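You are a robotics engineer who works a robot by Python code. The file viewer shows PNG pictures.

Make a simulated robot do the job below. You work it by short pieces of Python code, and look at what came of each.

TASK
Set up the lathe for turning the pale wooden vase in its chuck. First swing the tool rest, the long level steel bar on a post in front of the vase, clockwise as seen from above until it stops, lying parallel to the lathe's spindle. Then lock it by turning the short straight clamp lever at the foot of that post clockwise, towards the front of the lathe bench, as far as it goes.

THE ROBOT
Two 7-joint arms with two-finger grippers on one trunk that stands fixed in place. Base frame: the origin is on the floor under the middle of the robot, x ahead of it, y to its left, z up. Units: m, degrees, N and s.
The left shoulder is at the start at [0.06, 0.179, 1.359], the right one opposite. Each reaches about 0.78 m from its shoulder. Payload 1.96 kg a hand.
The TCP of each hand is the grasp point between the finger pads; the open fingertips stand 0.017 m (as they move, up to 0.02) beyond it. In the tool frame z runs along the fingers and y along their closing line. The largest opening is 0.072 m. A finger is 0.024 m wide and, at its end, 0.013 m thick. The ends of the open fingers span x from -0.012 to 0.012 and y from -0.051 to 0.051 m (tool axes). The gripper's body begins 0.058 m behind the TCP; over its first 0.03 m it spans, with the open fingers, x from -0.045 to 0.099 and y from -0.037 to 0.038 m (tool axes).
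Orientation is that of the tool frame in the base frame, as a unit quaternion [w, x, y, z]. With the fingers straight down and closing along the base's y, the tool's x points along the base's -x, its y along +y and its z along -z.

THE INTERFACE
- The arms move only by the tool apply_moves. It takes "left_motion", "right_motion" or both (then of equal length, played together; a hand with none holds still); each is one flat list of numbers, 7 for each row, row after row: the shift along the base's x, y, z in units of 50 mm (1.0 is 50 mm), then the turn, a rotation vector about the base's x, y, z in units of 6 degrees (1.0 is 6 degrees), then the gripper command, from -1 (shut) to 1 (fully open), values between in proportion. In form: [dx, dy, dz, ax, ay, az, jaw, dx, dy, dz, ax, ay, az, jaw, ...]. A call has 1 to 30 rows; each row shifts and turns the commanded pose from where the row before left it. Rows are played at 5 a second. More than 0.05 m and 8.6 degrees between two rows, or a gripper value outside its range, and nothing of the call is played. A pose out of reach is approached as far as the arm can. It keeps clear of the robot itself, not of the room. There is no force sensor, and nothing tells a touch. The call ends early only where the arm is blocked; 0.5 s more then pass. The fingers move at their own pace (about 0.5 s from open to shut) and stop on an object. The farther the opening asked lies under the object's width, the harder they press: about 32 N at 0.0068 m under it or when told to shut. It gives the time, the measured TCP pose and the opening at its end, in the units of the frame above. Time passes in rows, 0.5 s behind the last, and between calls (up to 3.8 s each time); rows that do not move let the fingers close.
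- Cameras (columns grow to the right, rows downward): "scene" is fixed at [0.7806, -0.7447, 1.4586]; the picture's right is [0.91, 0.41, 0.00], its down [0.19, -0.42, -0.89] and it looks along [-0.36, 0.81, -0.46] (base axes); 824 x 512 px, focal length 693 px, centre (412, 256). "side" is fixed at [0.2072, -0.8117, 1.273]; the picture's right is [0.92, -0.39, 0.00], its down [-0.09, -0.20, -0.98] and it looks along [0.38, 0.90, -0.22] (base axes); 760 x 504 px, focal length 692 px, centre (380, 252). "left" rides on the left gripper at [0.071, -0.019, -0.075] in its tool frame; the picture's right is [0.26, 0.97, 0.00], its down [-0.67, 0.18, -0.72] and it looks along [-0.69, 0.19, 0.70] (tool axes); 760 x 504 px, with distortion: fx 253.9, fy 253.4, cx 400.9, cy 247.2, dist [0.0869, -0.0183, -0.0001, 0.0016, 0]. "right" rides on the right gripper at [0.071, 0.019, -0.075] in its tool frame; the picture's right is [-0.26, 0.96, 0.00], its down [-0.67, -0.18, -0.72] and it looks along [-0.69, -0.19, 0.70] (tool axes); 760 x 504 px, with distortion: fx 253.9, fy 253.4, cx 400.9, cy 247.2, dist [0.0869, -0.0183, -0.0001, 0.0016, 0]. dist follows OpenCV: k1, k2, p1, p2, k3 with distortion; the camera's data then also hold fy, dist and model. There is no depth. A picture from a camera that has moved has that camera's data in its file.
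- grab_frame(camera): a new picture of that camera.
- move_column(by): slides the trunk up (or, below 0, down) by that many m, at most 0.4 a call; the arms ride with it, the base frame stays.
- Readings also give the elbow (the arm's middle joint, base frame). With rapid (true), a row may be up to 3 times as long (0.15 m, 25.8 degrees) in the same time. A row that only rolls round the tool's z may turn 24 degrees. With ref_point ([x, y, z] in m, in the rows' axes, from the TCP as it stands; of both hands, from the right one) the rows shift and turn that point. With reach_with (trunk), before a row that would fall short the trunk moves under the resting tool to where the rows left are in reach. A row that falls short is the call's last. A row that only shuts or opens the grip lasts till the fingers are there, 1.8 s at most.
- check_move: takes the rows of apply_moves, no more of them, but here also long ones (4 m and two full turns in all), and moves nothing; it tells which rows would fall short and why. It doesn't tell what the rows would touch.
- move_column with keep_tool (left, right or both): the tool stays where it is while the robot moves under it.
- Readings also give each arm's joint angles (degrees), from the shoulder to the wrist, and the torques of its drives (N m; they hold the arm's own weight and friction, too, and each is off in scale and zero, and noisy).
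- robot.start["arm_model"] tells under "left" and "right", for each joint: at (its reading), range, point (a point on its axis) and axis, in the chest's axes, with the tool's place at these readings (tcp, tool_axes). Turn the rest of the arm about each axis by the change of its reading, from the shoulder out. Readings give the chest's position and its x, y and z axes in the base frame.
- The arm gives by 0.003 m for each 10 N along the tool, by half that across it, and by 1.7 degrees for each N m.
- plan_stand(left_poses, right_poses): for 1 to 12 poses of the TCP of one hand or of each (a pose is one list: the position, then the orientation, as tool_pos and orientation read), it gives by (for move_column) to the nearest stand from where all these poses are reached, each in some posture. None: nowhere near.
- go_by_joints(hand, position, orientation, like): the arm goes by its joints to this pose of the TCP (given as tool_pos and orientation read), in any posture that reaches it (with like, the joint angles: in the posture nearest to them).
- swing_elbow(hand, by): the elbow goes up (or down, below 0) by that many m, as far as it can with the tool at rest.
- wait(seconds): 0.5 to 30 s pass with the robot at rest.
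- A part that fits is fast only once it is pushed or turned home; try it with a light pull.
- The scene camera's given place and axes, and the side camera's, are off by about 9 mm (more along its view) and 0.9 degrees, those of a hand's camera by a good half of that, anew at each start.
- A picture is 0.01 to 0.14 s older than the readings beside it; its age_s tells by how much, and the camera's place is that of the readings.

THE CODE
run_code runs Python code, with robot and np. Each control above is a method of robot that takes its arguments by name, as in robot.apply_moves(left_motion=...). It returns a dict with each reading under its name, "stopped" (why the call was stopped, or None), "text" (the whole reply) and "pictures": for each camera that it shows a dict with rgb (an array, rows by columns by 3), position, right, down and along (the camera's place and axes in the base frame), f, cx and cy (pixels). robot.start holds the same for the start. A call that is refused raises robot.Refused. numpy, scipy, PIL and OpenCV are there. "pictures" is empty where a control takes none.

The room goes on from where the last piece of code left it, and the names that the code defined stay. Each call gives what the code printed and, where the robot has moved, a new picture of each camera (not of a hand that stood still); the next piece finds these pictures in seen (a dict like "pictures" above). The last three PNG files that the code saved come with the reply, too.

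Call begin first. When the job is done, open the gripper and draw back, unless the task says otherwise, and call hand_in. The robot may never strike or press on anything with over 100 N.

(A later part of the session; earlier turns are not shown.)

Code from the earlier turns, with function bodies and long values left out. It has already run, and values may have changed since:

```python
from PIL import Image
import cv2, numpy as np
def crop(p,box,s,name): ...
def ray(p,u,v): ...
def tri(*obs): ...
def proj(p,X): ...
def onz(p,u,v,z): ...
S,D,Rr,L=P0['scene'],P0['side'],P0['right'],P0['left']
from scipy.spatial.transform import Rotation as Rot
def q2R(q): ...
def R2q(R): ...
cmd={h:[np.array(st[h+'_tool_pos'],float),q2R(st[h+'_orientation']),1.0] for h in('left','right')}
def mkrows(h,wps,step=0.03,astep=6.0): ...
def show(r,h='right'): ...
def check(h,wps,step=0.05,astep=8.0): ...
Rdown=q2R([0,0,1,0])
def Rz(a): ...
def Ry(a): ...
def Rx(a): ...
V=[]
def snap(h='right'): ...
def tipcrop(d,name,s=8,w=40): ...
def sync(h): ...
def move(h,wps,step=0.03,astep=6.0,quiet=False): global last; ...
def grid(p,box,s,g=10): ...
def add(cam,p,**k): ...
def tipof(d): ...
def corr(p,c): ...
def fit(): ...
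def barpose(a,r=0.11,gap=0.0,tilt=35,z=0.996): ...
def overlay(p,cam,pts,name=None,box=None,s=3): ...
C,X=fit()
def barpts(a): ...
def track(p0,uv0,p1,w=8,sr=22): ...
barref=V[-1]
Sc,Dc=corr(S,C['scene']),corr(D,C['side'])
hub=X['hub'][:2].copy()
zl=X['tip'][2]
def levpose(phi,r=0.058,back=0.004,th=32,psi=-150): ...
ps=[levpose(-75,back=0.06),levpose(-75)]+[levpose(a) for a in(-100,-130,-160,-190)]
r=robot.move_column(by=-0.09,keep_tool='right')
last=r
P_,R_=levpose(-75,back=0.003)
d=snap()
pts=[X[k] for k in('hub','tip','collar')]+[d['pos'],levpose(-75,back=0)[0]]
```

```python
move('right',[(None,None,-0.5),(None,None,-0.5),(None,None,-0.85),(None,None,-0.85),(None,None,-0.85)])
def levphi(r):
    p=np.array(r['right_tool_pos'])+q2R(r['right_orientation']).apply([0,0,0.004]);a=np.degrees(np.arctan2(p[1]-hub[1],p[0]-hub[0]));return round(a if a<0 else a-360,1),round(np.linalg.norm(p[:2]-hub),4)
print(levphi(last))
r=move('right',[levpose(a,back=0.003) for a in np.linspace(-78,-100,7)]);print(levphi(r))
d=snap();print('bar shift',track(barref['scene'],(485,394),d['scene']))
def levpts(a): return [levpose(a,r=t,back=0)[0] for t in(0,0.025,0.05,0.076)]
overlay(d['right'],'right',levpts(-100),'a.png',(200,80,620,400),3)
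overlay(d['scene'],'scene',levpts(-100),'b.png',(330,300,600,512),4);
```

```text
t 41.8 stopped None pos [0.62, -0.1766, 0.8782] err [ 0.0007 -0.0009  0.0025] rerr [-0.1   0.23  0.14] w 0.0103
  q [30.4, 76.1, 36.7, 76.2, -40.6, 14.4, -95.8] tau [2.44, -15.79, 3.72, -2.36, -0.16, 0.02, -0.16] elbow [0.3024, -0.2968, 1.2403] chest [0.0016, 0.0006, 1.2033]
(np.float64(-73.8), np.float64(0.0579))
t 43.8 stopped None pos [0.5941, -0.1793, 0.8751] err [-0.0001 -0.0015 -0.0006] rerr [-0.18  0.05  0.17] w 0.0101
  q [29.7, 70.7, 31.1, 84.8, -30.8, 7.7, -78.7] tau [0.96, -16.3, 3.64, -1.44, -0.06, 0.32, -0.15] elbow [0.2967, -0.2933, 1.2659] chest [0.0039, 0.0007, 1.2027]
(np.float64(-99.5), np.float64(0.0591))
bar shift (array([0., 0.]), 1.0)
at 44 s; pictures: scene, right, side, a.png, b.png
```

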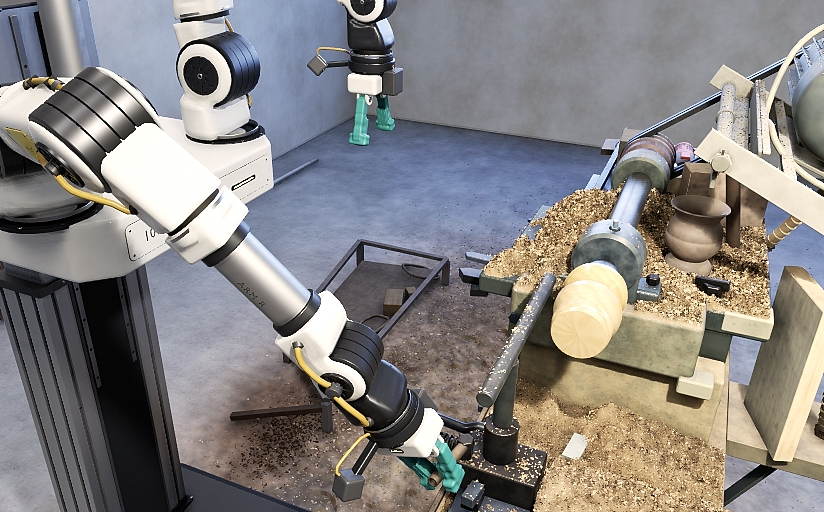

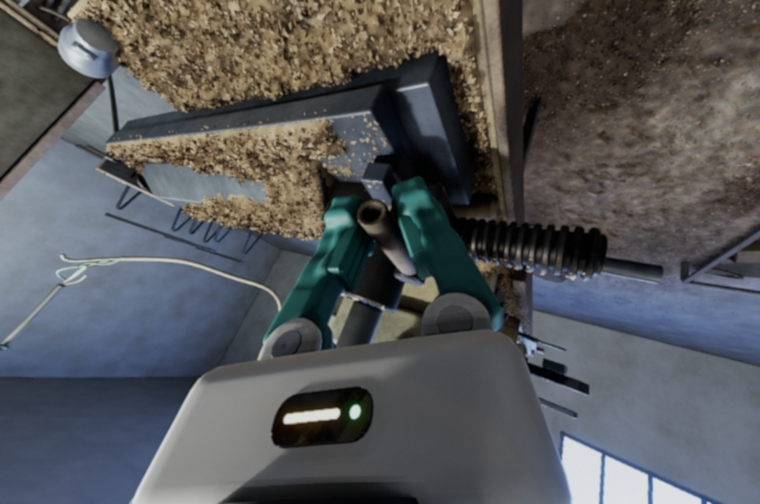

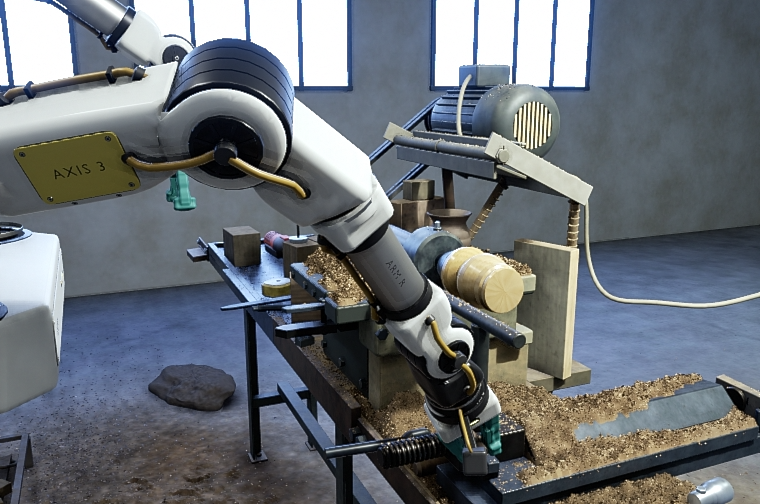

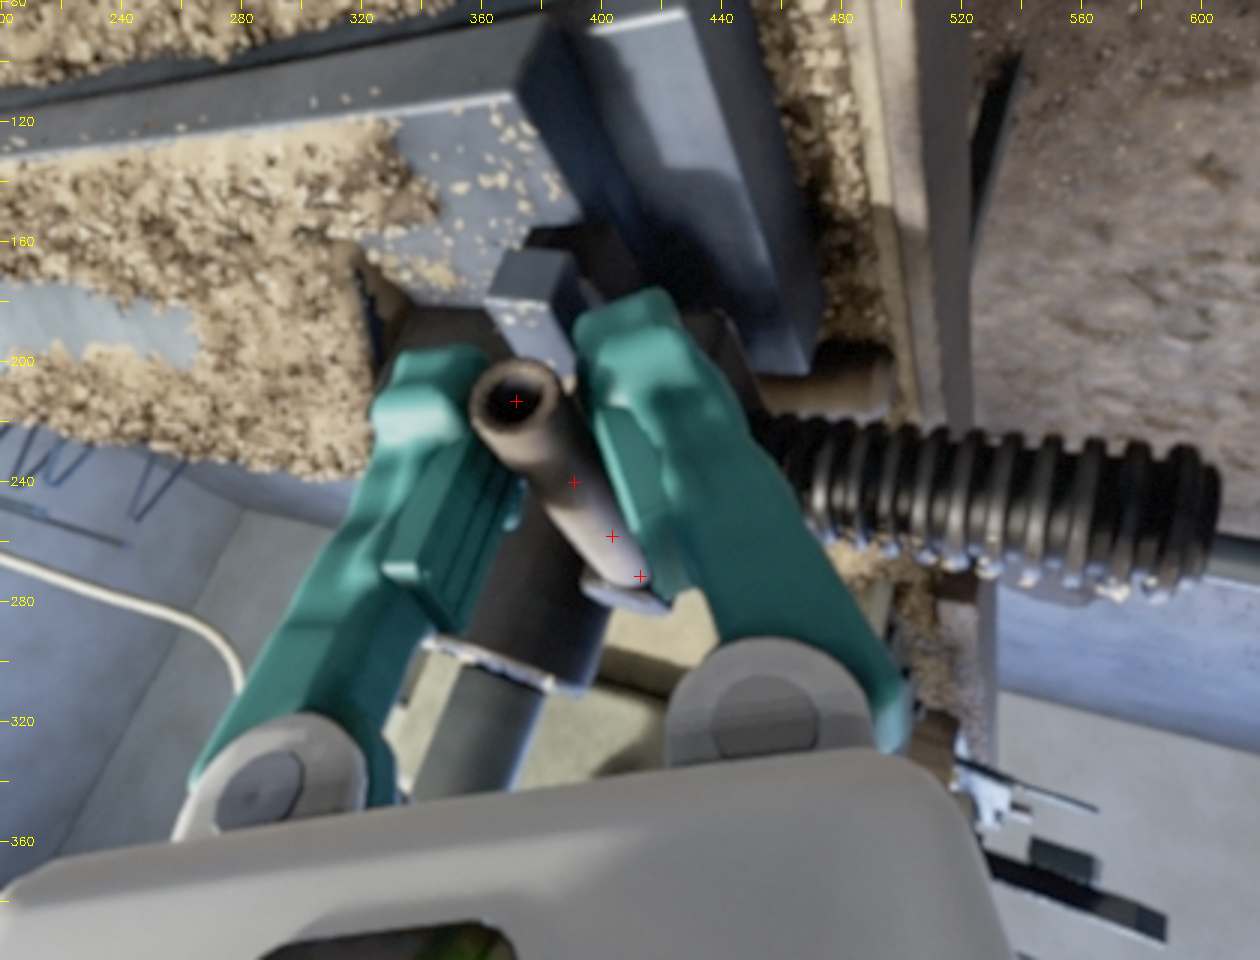

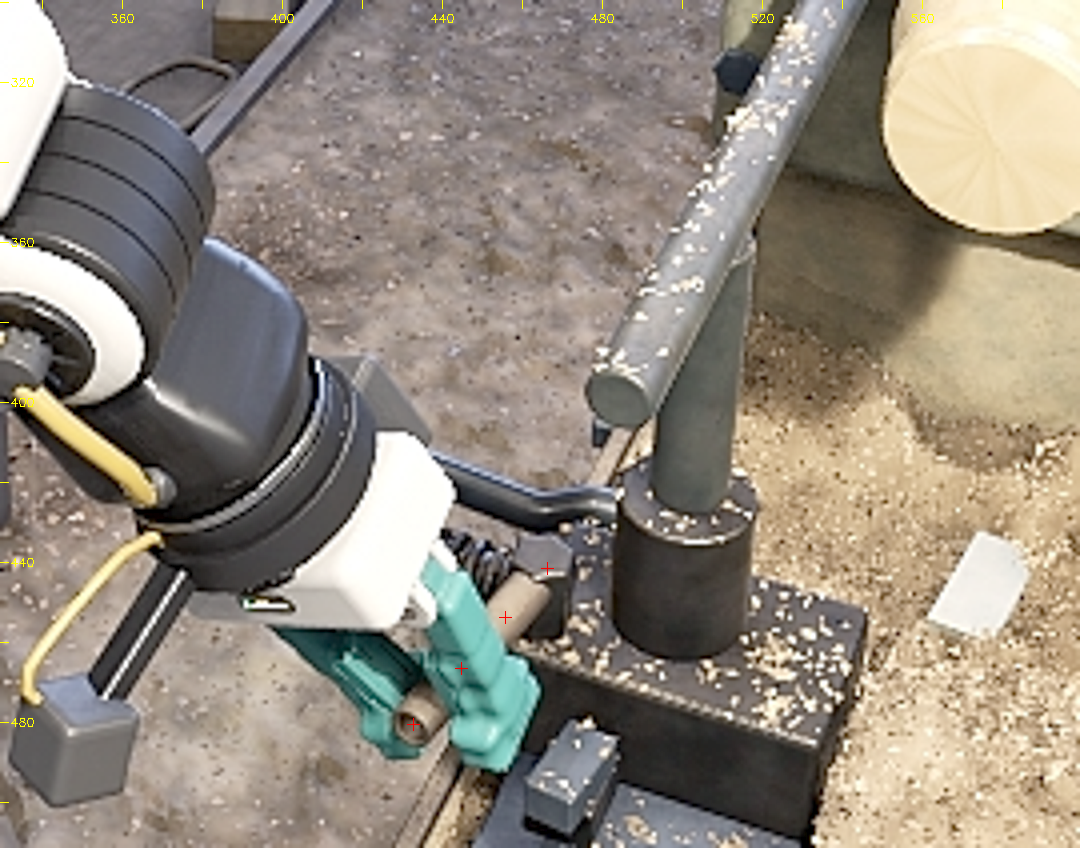

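```python
def lp(a):
    f=np.clip((-100-a)/60,0,1)
    return levpose(a,back=0.004,th=32-14*f,psi=-150-15*f)
def turn(alist,lim=0.0035):
    for a in alist:
        r=move('right',[lp(a)],quiet=True,step=0.0025)
        e=np.array(r['right_tool_pos'])-cmd['right'][0];t=np.array([np.sin(np.radians(a)),-np.cos(np.radians(a)),0])
        print(a,'phi',*levphi(r),'lag',round(-e@t*1000,1),'err',(e*1000).round(1),'rerr',(q2R(r['right_orientation'])*cmd['right'][1].inv()).as_rotvec(degrees=True).round(1),'w',r['right_grip_width'],'tau',r['right_joint torques'])
        if -e@t>lim: break
    return a
a=turn(np.arange(-104,-150,-4))
d=snap();print('bar shift',track(barref['scene'],(485,394),d['scene']))
overlay(d['right'],'right',levpts(a),'a.png',(200,80,620,400),3)
overlay(d['side'],'side',levpts(a),'c.png',(320,300,580,504),4)
overlay(d['scene'],'scene',levpts(a),'b.png',(300,300,570,512),4);
```

```text
-104 phi -101.9 0.0577 lag 2.1 err [ 2.1 -0.2 -2.5] rerr [-0.2 -0.1  0. ] w 0.0101 tau [0.14, -16.86, 4.76, -2.24, 0.1, 0.18, -0.06]
-108 phi -106.6 0.0584 lag 1.4 err [ 1.2 -0.8 -1.7] rerr [-0.2 -0.2 -0.1] w 0.0101 tau [0.26, -17.58, 4.59, -2.19, 0.14, 0.21, -0.07]
-112 phi -110.1 0.0589 lag 2.0 err [ 1.5 -1.5 -1. ] rerr [-0.4  0.  -0.1] w 0.0097 tau [1.26, -16.74, 3.15, -2.79, 0.09, 0.35, -0.13]
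-116 phi -114.1 0.058 lag 1.9 err [ 1.8 -0.8 -1. ] rerr [-0.2  0.   0.2] w 0.0097 tau [0.74, -17.02, 3.59, -2.33, 0.04, 0.41, -0.04]
-120 phi -118.5 0.0566 lag 1.5 err [ 2.   0.5 -3. ] rerr [-0.2  0.1  0.1] w 0.0091 tau [-0.49, -16.69, 4.93, -2.51, 0.12, 0.23, -0.01]
-124 phi -121.5 0.0583 lag 2.5 err [ 2.  -1.6 -2.1] rerr [-0.1  0.2  0.2] w 0.0087 tau [-0.68, -16.95, 4.08, -2.69, 0.15, 0.06, -0.02]
-128 phi -124.6 0.0593 lag 3.5 err [ 2.  -3.1 -3.6] rerr [-0.4  0.3  0.1] w 0.0087 tau [-1.04, -17.83, 3.97, -1.95, 0.05, 0.24, -0.12]
bar shift (array([0., 0.]), 1.0)
at 49 s; pictures: scene, right, side, a.png, c.png, b.png
```

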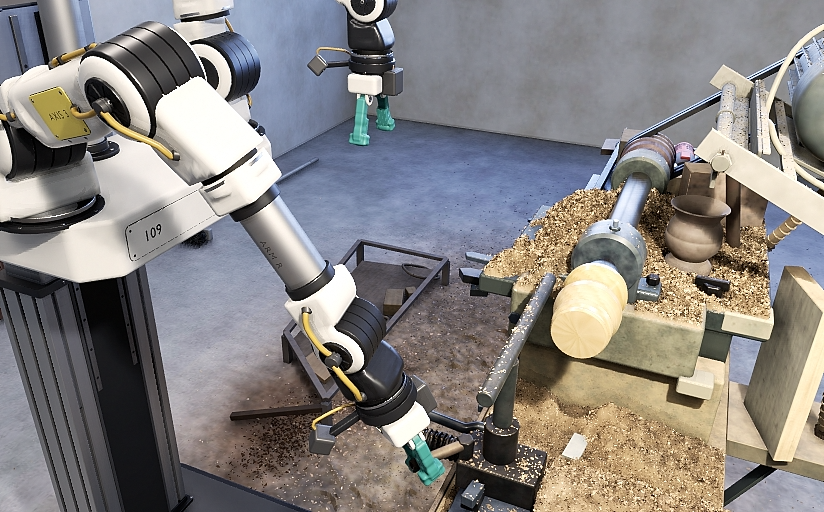

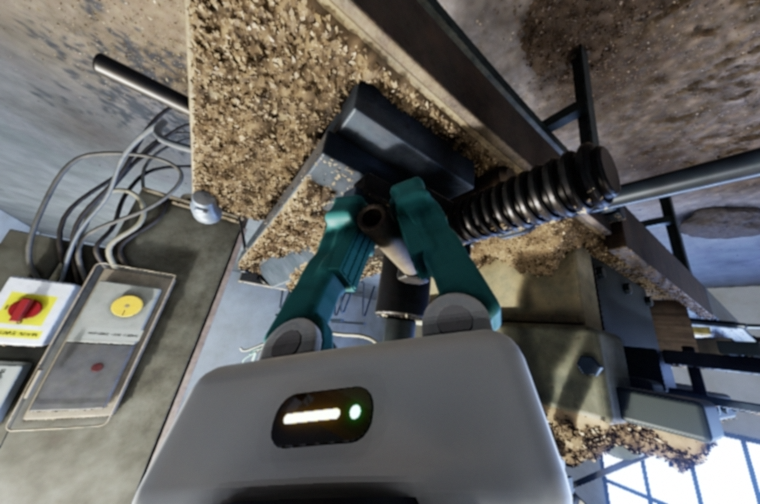

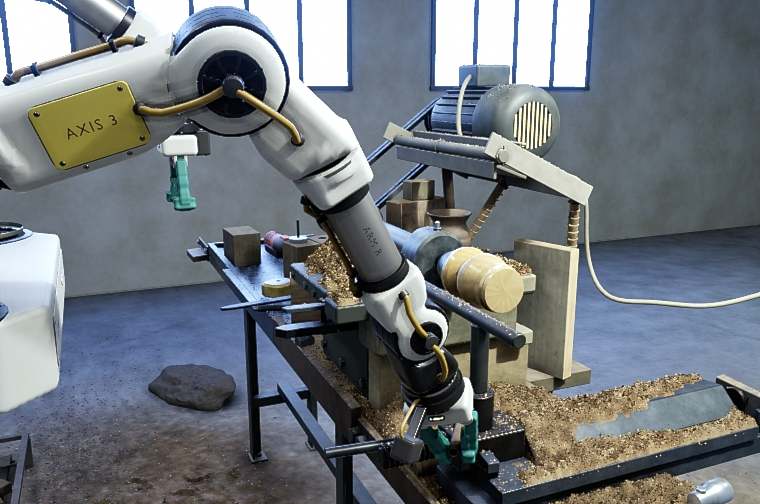

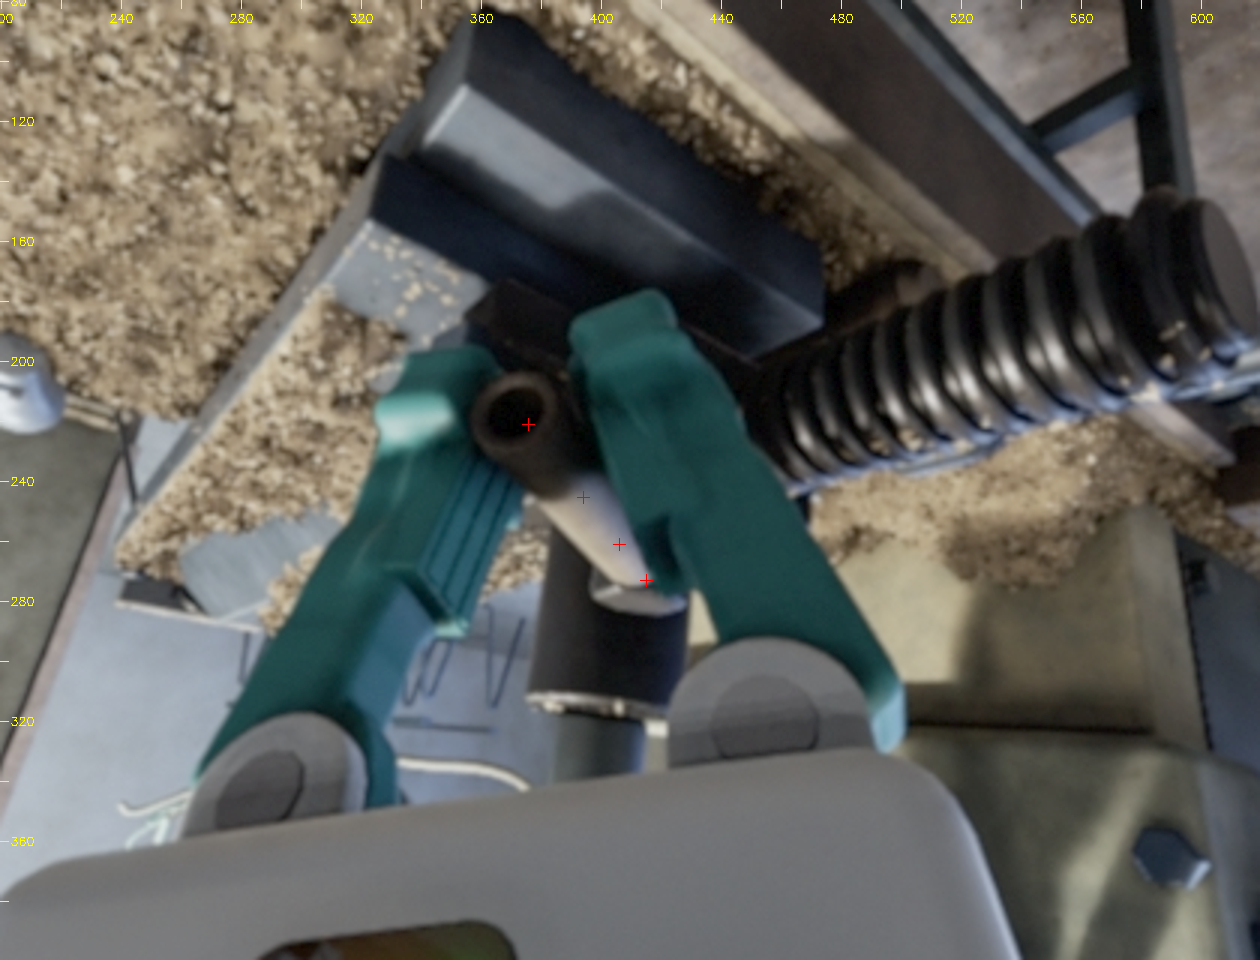

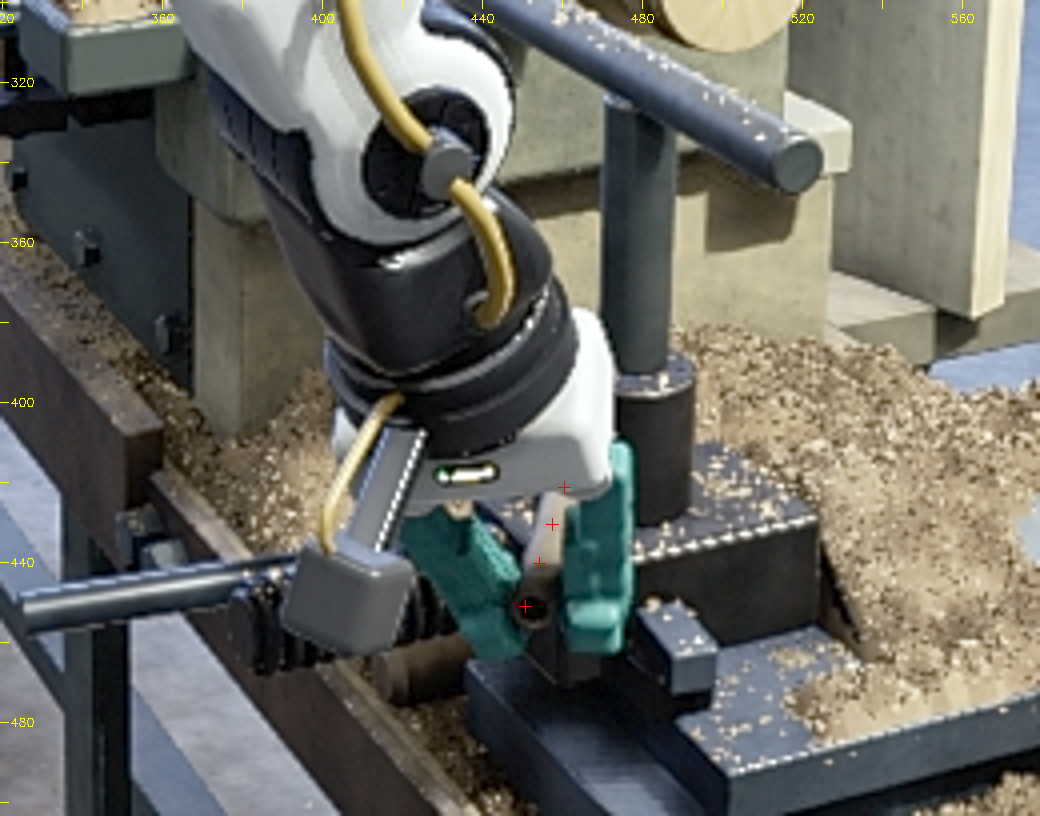

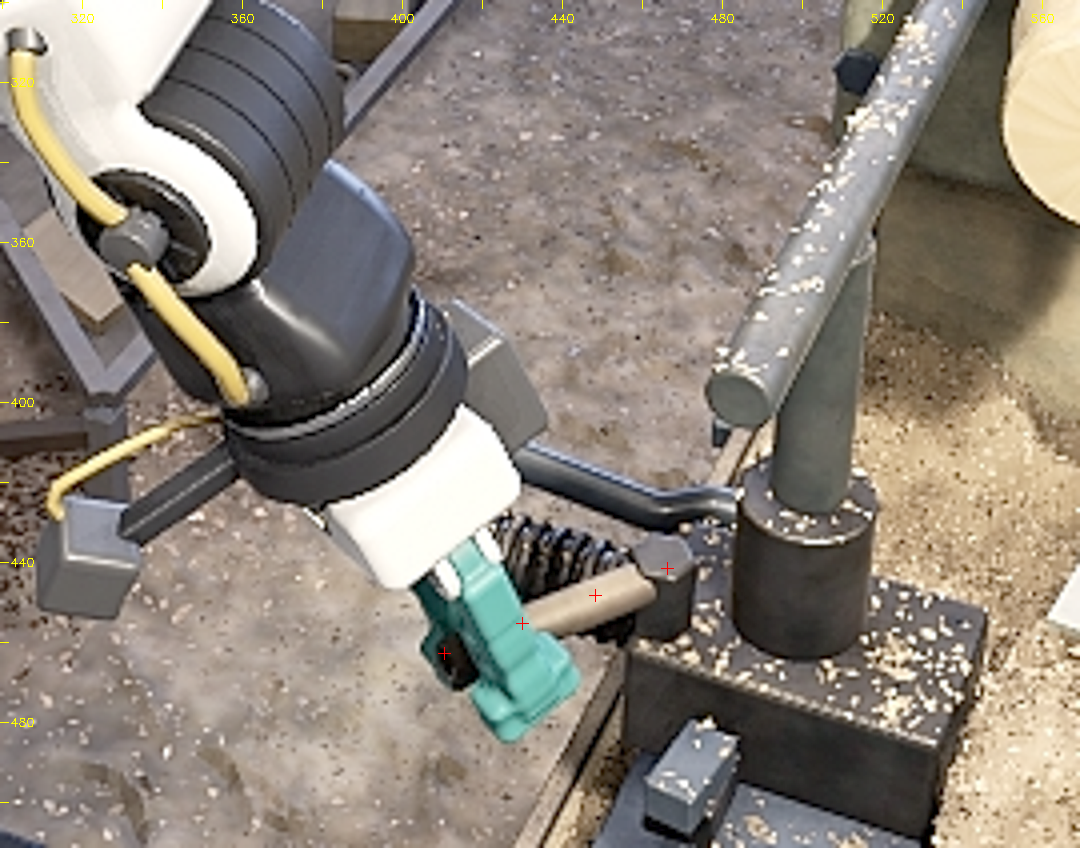

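```python
a=turn(np.arange(-131,-156,-3),lim=0.0065)
d=snap();print('bar shift',track(barref['scene'],(485,394),d['scene']))
ph=levphi(last)[0]
overlay(d['right'],'right',levpts(ph),'a.png',(200,80,620,400),3)
overlay(d['side'],'side',levpts(ph),'c.png',(320,300,580,504),4)
overlay(d['scene'],'scene',levpts(ph),'b.png',(300,300,570,512),4);
```

```text
-131 phi -128.4 0.0579 lag 2.6 err [ 2.1 -1.6 -2.6] rerr [-0.2  0.1 -0. ] w 0.0083 tau [-0.29, -18.04, 3.96, -2.07, -0.01, 0.27, -0.14]
-134 phi -131.4 0.0586 lag 2.7 err [ 1.5 -2.3 -2.6] rerr [-0.2  0.3 -0.1] w 0.0081 tau [-0.04, -17.62, 3.61, -3.21, 0.12, 0.16, -0.01]
-137 phi -133.4 0.0584 lag 3.7 err [ 2.3 -2.9 -2.8] rerr [-0.1  0.3 -0. ] w 0.0081 tau [-2.67, -17.49, 5.13, -2.08, 0.24, 0.35, -0.09]
-140 phi -133.8 0.0583 lag 6.3 err [ 4.1 -4.8 -2.7] rerr [-0.3  0.2  0.2] w 0.0084 tau [-4.16, -16.27, 7.93, -0.25, 0.53, 1.26, 0.16]
-143 phi -134.7 0.0584 lag 8.4 err [ 5.3 -6.6 -3.9] rerr [-0.1  0.   0.5] w 0.0095 tau [-5.62, -13.83, 8.68, 2.7, 0.79, 2.17, 0.29]
bar shift (array([0., 0.]), 1.0)
at 52 s; pictures: scene, right, side, a.png, c.png, b.png
```

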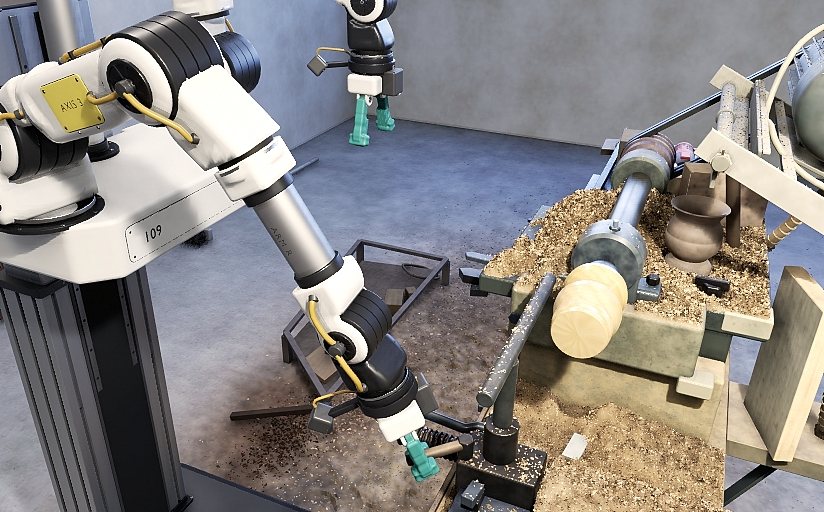

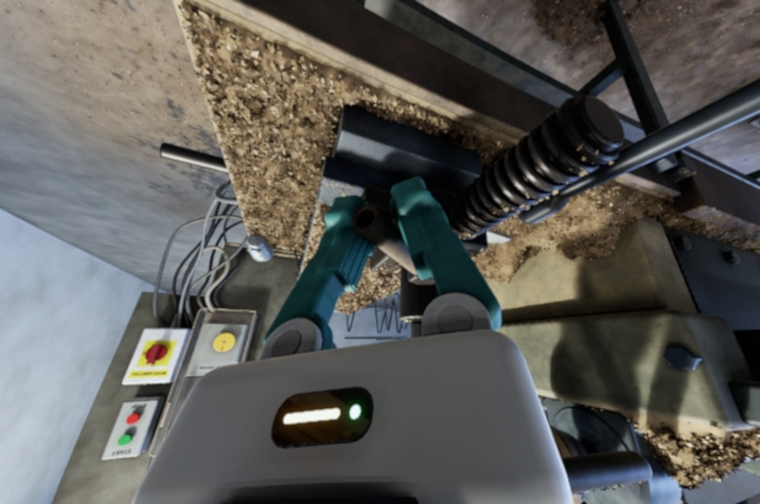

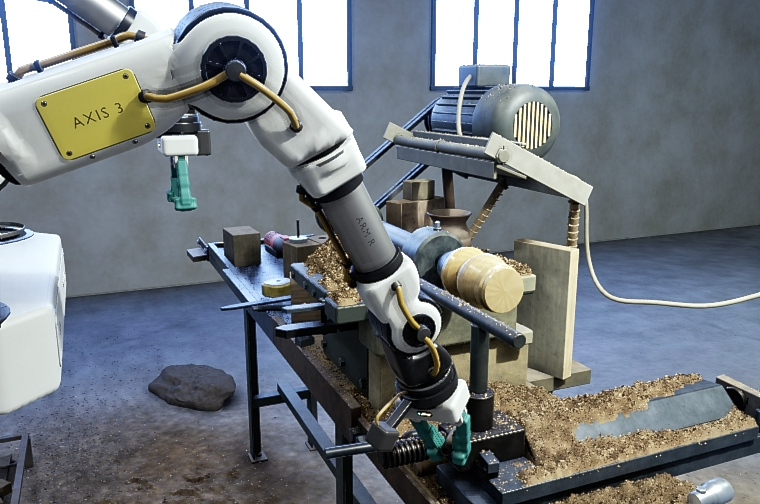

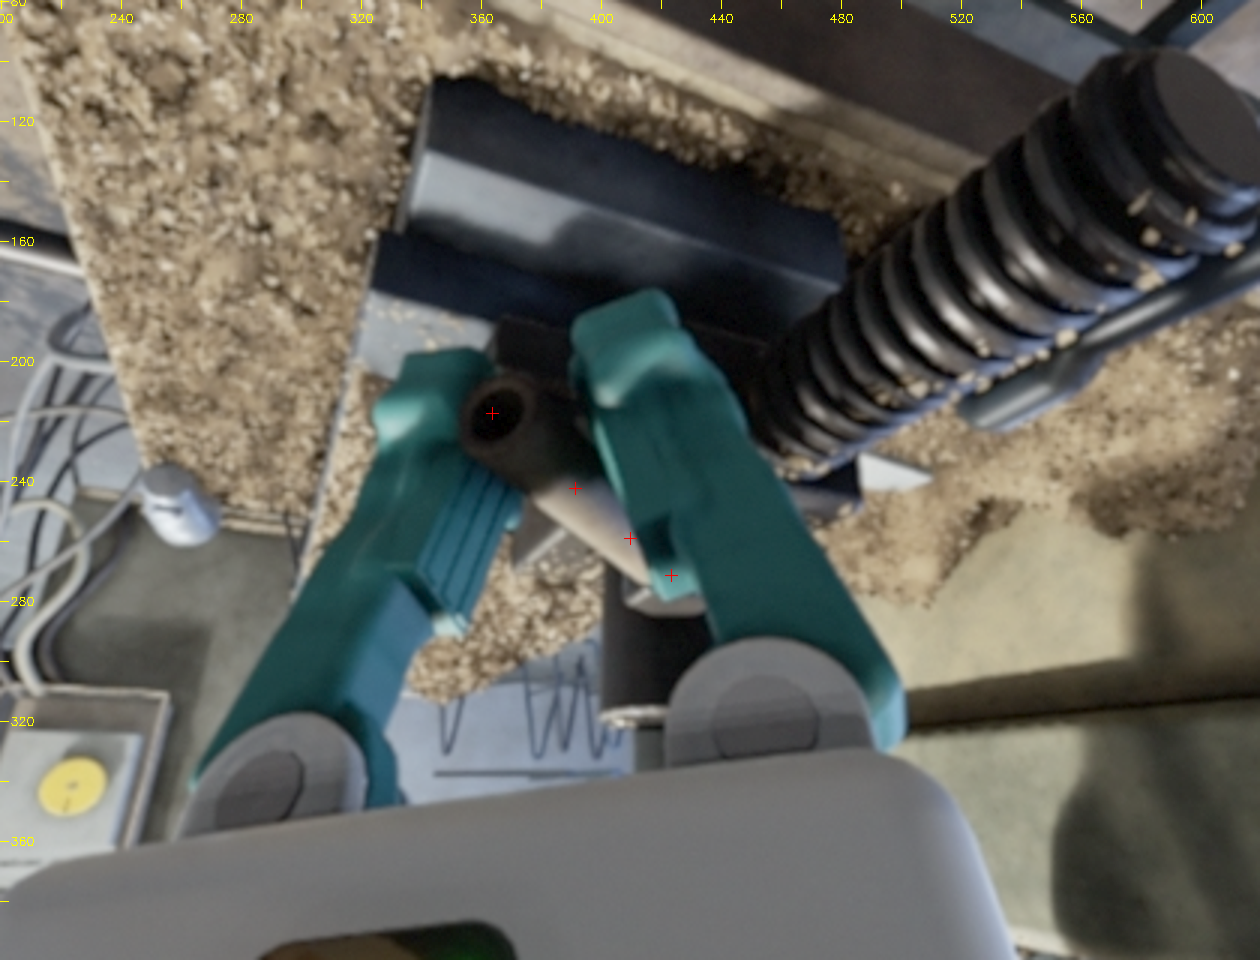

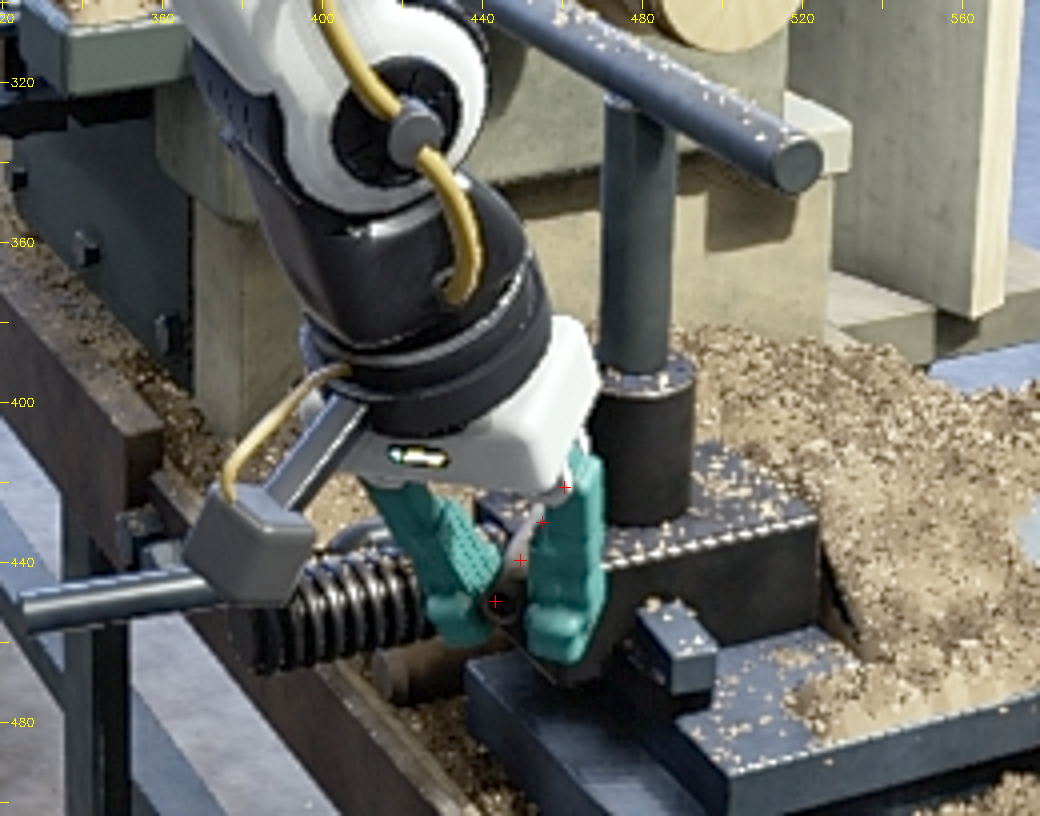

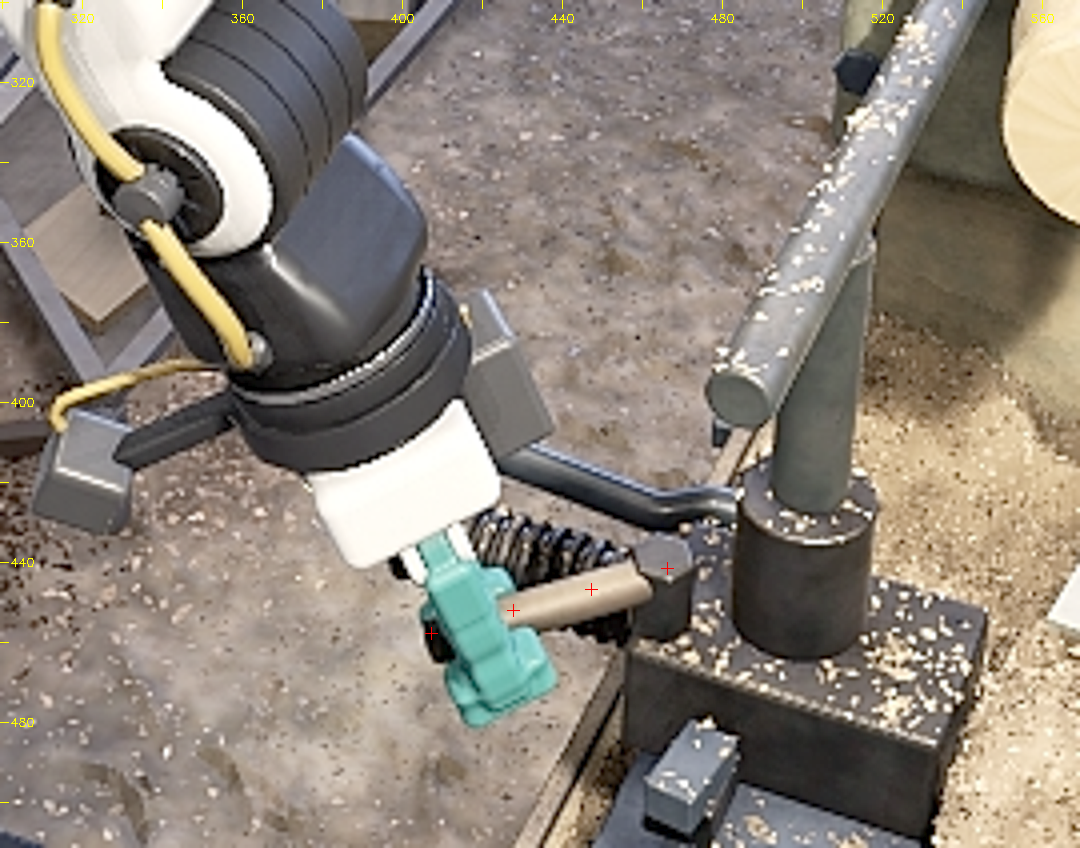

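```python
lref=V[-1]
t=np.array([np.sin(np.radians(-134)),-np.cos(np.radians(-134)),0])
for i in range(2):
    r=move('right',[(cmd['right'][0]+0.002*t,None,-1),(None,None,-1)],quiet=True)
    d=snap();e=np.array(r['right_tool_pos'])-cmd['right'][0]
    print('phi',*levphi(r),'lag',round(-e@t*1000,1),'w',r['right_grip_width'],'tau',r['right_joint torques'],'lever shift',track(lref['scene'],(442,450),d['scene'],w=7,sr=4),track(lref['side'],(443,450),d['side'],w=5,sr=4))
ims=[grid(v['scene'],(390,420,490,490),6) for v in(V[-4],lref,d)]
ims2=[grid(v['side'],(400,405,500,475),6) for v in(V[-4],lref,d)]
Image.fromarray(np.vstack([np.hstack(ims),np.hstack(ims2)])).save('a.png')
```

```text
phi -134.7 0.0584 lag 10.4 w 0.0095 tau [-7.86, -12.12, 9.57, 5.55, 0.74, 2.85, 0.29] lever shift (array([0., 0.]), 1.0) (array([0., 0.]), 0.98)
phi -134.7 0.0584 lag 12.4 w 0.0095 tau [-9.31, -10.38, 12.37, 6.88, 0.97, 3.46, 0.38] lever shift (array([0., 0.]), 1.0) (array([0., 0.]), 0.99)
at 54 s; pictures: scene, side, a.png
```

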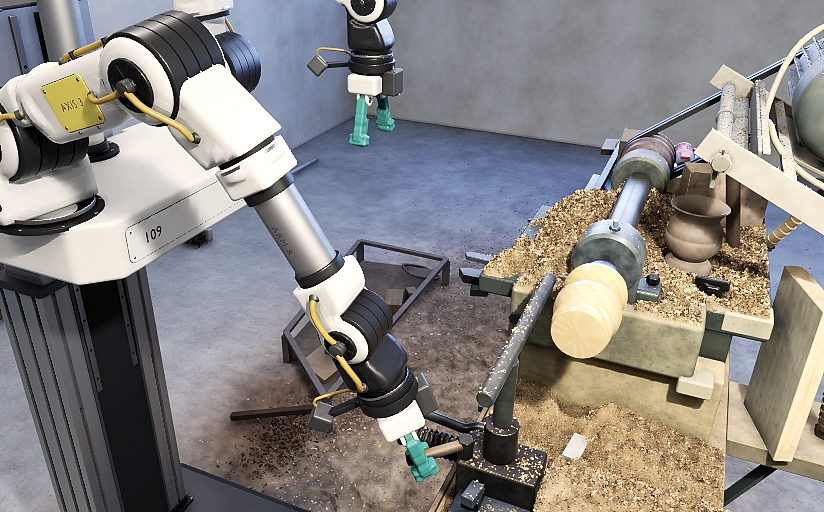

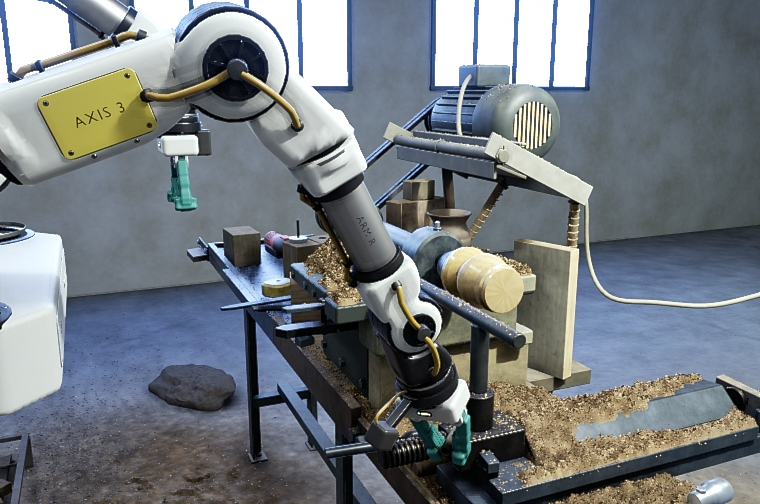

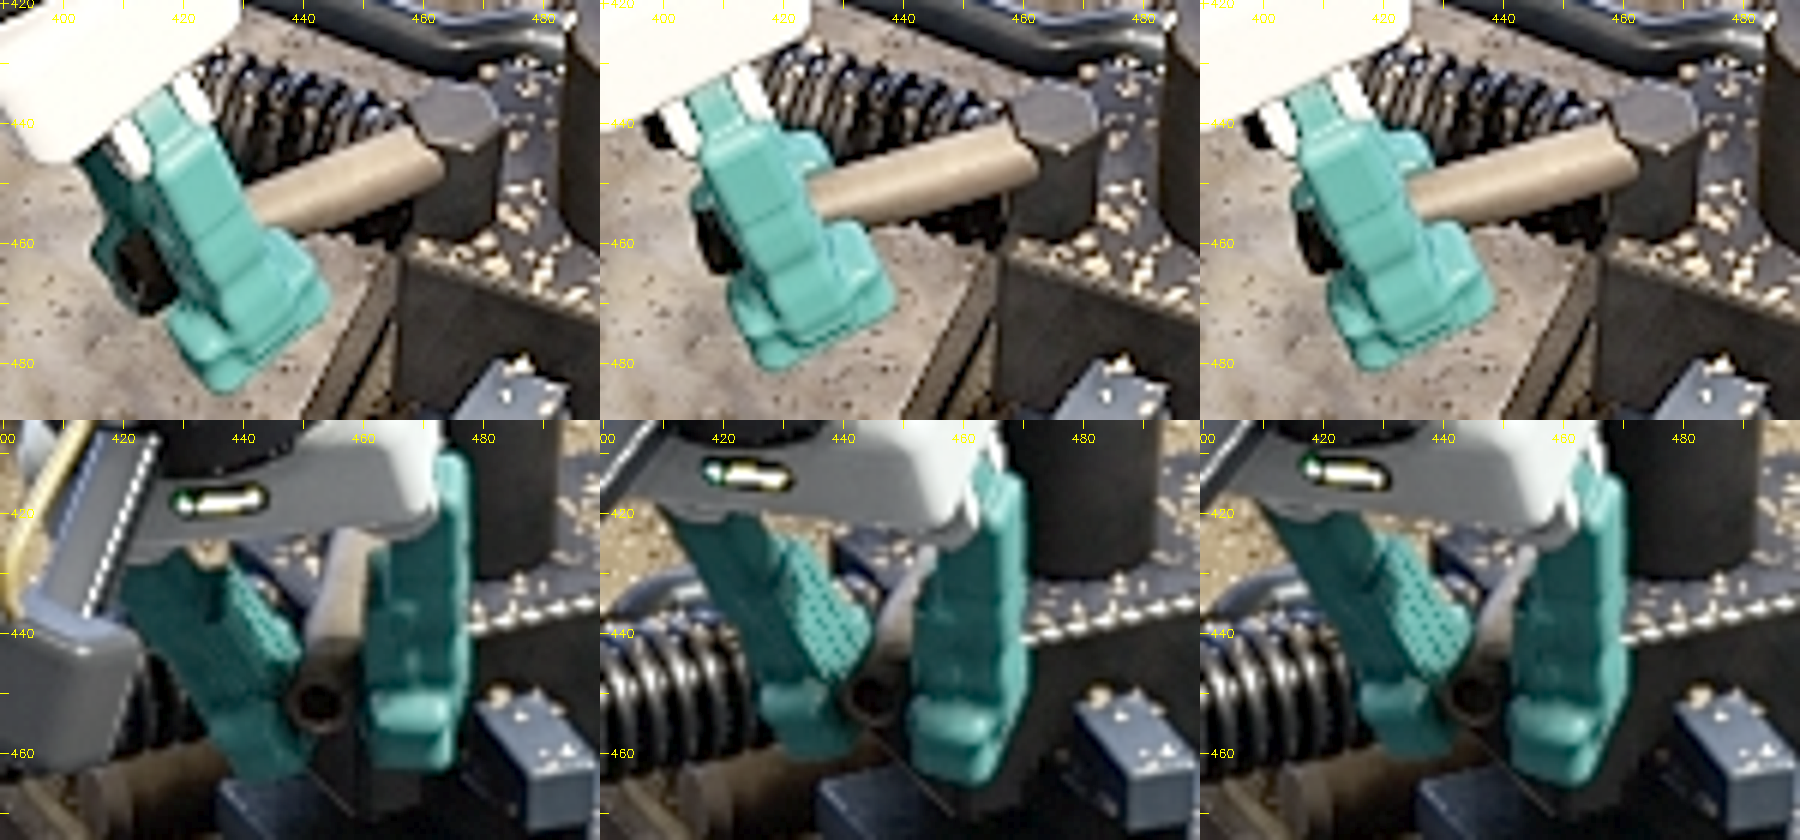

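```python
pm=np.array(last['right_tool_pos'])
move('right',[(pm+0.003*t+[0,0,0.001],None,-1)],step=0.003)
move('right',[(None,None,-0.1),(None,None,-0.1),(None,None,-0.1),(None,None,-0.1)])
d=snap();print('lever shift',track(lref['scene'],(446,449),d['scene'],w=7,sr=4))
b=-cmd['right'][1].apply([0,0,1])
move('right',[(cmd['right'][0]+0.06*b,None)],step=0.012)
d=snap();print('lever shift',track(lref['scene'],(446,449),d['scene'],w=7,sr=4),'bar',track(barref['scene'],(485,394),d['scene']))
overlay(d['right'],'right',levpts(-134),'a.png',(200,60,620,380),3)
overlay(d['side'],'side',levpts(-134),'c.png',(320,300,580,504),4)
overlay(d['scene'],'scene',levpts(-134),'b.png',(300,300,570,512),4);
```

```text
t 55.1 stopped None pos [0.5633, -0.1621, 0.8729] err [ 0.0023 -0.0023 -0.001 ] rerr [-0.2   0.24  0.96] w 0.0095
  q [10.3, 61.3, 11.7, 90.2, -5.3, 9.2, -40.6] tau [-2.58, -13.11, 4.24, 0.23, 0.74, 1.3, 0.49] elbow [0.3106, -0.2171, 1.3015] chest [0.0052, -0.0008, 1.2038]
t 56.4 stopped None pos [0.5608, -0.1601, 0.8751] err [-0.0002 -0.0003  0.0012] rerr [-0.27  0.34 -0.05] w 0.0323
  q [9.3, 61.0, 10.9, 90.7, -4.6, 8.8, -39.5] tau [0.17, -15.04, 1.8, -4.15, -0.05, -0.22, -0.08] elbow [0.3085, -0.2128, 1.3054] chest [0.002, 0.0003, 1.2036]
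lever shift (array([0., 0.]), 1.0)
t 57.9 stopped None pos [0.5403, -0.1691, 0.9306] err [ 0.0004 -0.0019  0.0011] rerr [-0.27  0.34 -0.05] w 0.0323
  q [12.6, 49.0, 12.9, 101.4, -4.5, 10.5, -39.7] tau [-0.07, -14.16, 1.75, -4.05, -0.03, -0.22, -0.09] elbow [0.2798, -0.2199, 1.3568] chest [0.002, 0.0002, 1.2036]
lever shift (array([0., 0.]), 1.0) bar (array([0., 0.]), 1.0)
at 58 s; pictures: scene, right, side, a.png, c.png, b.png
```

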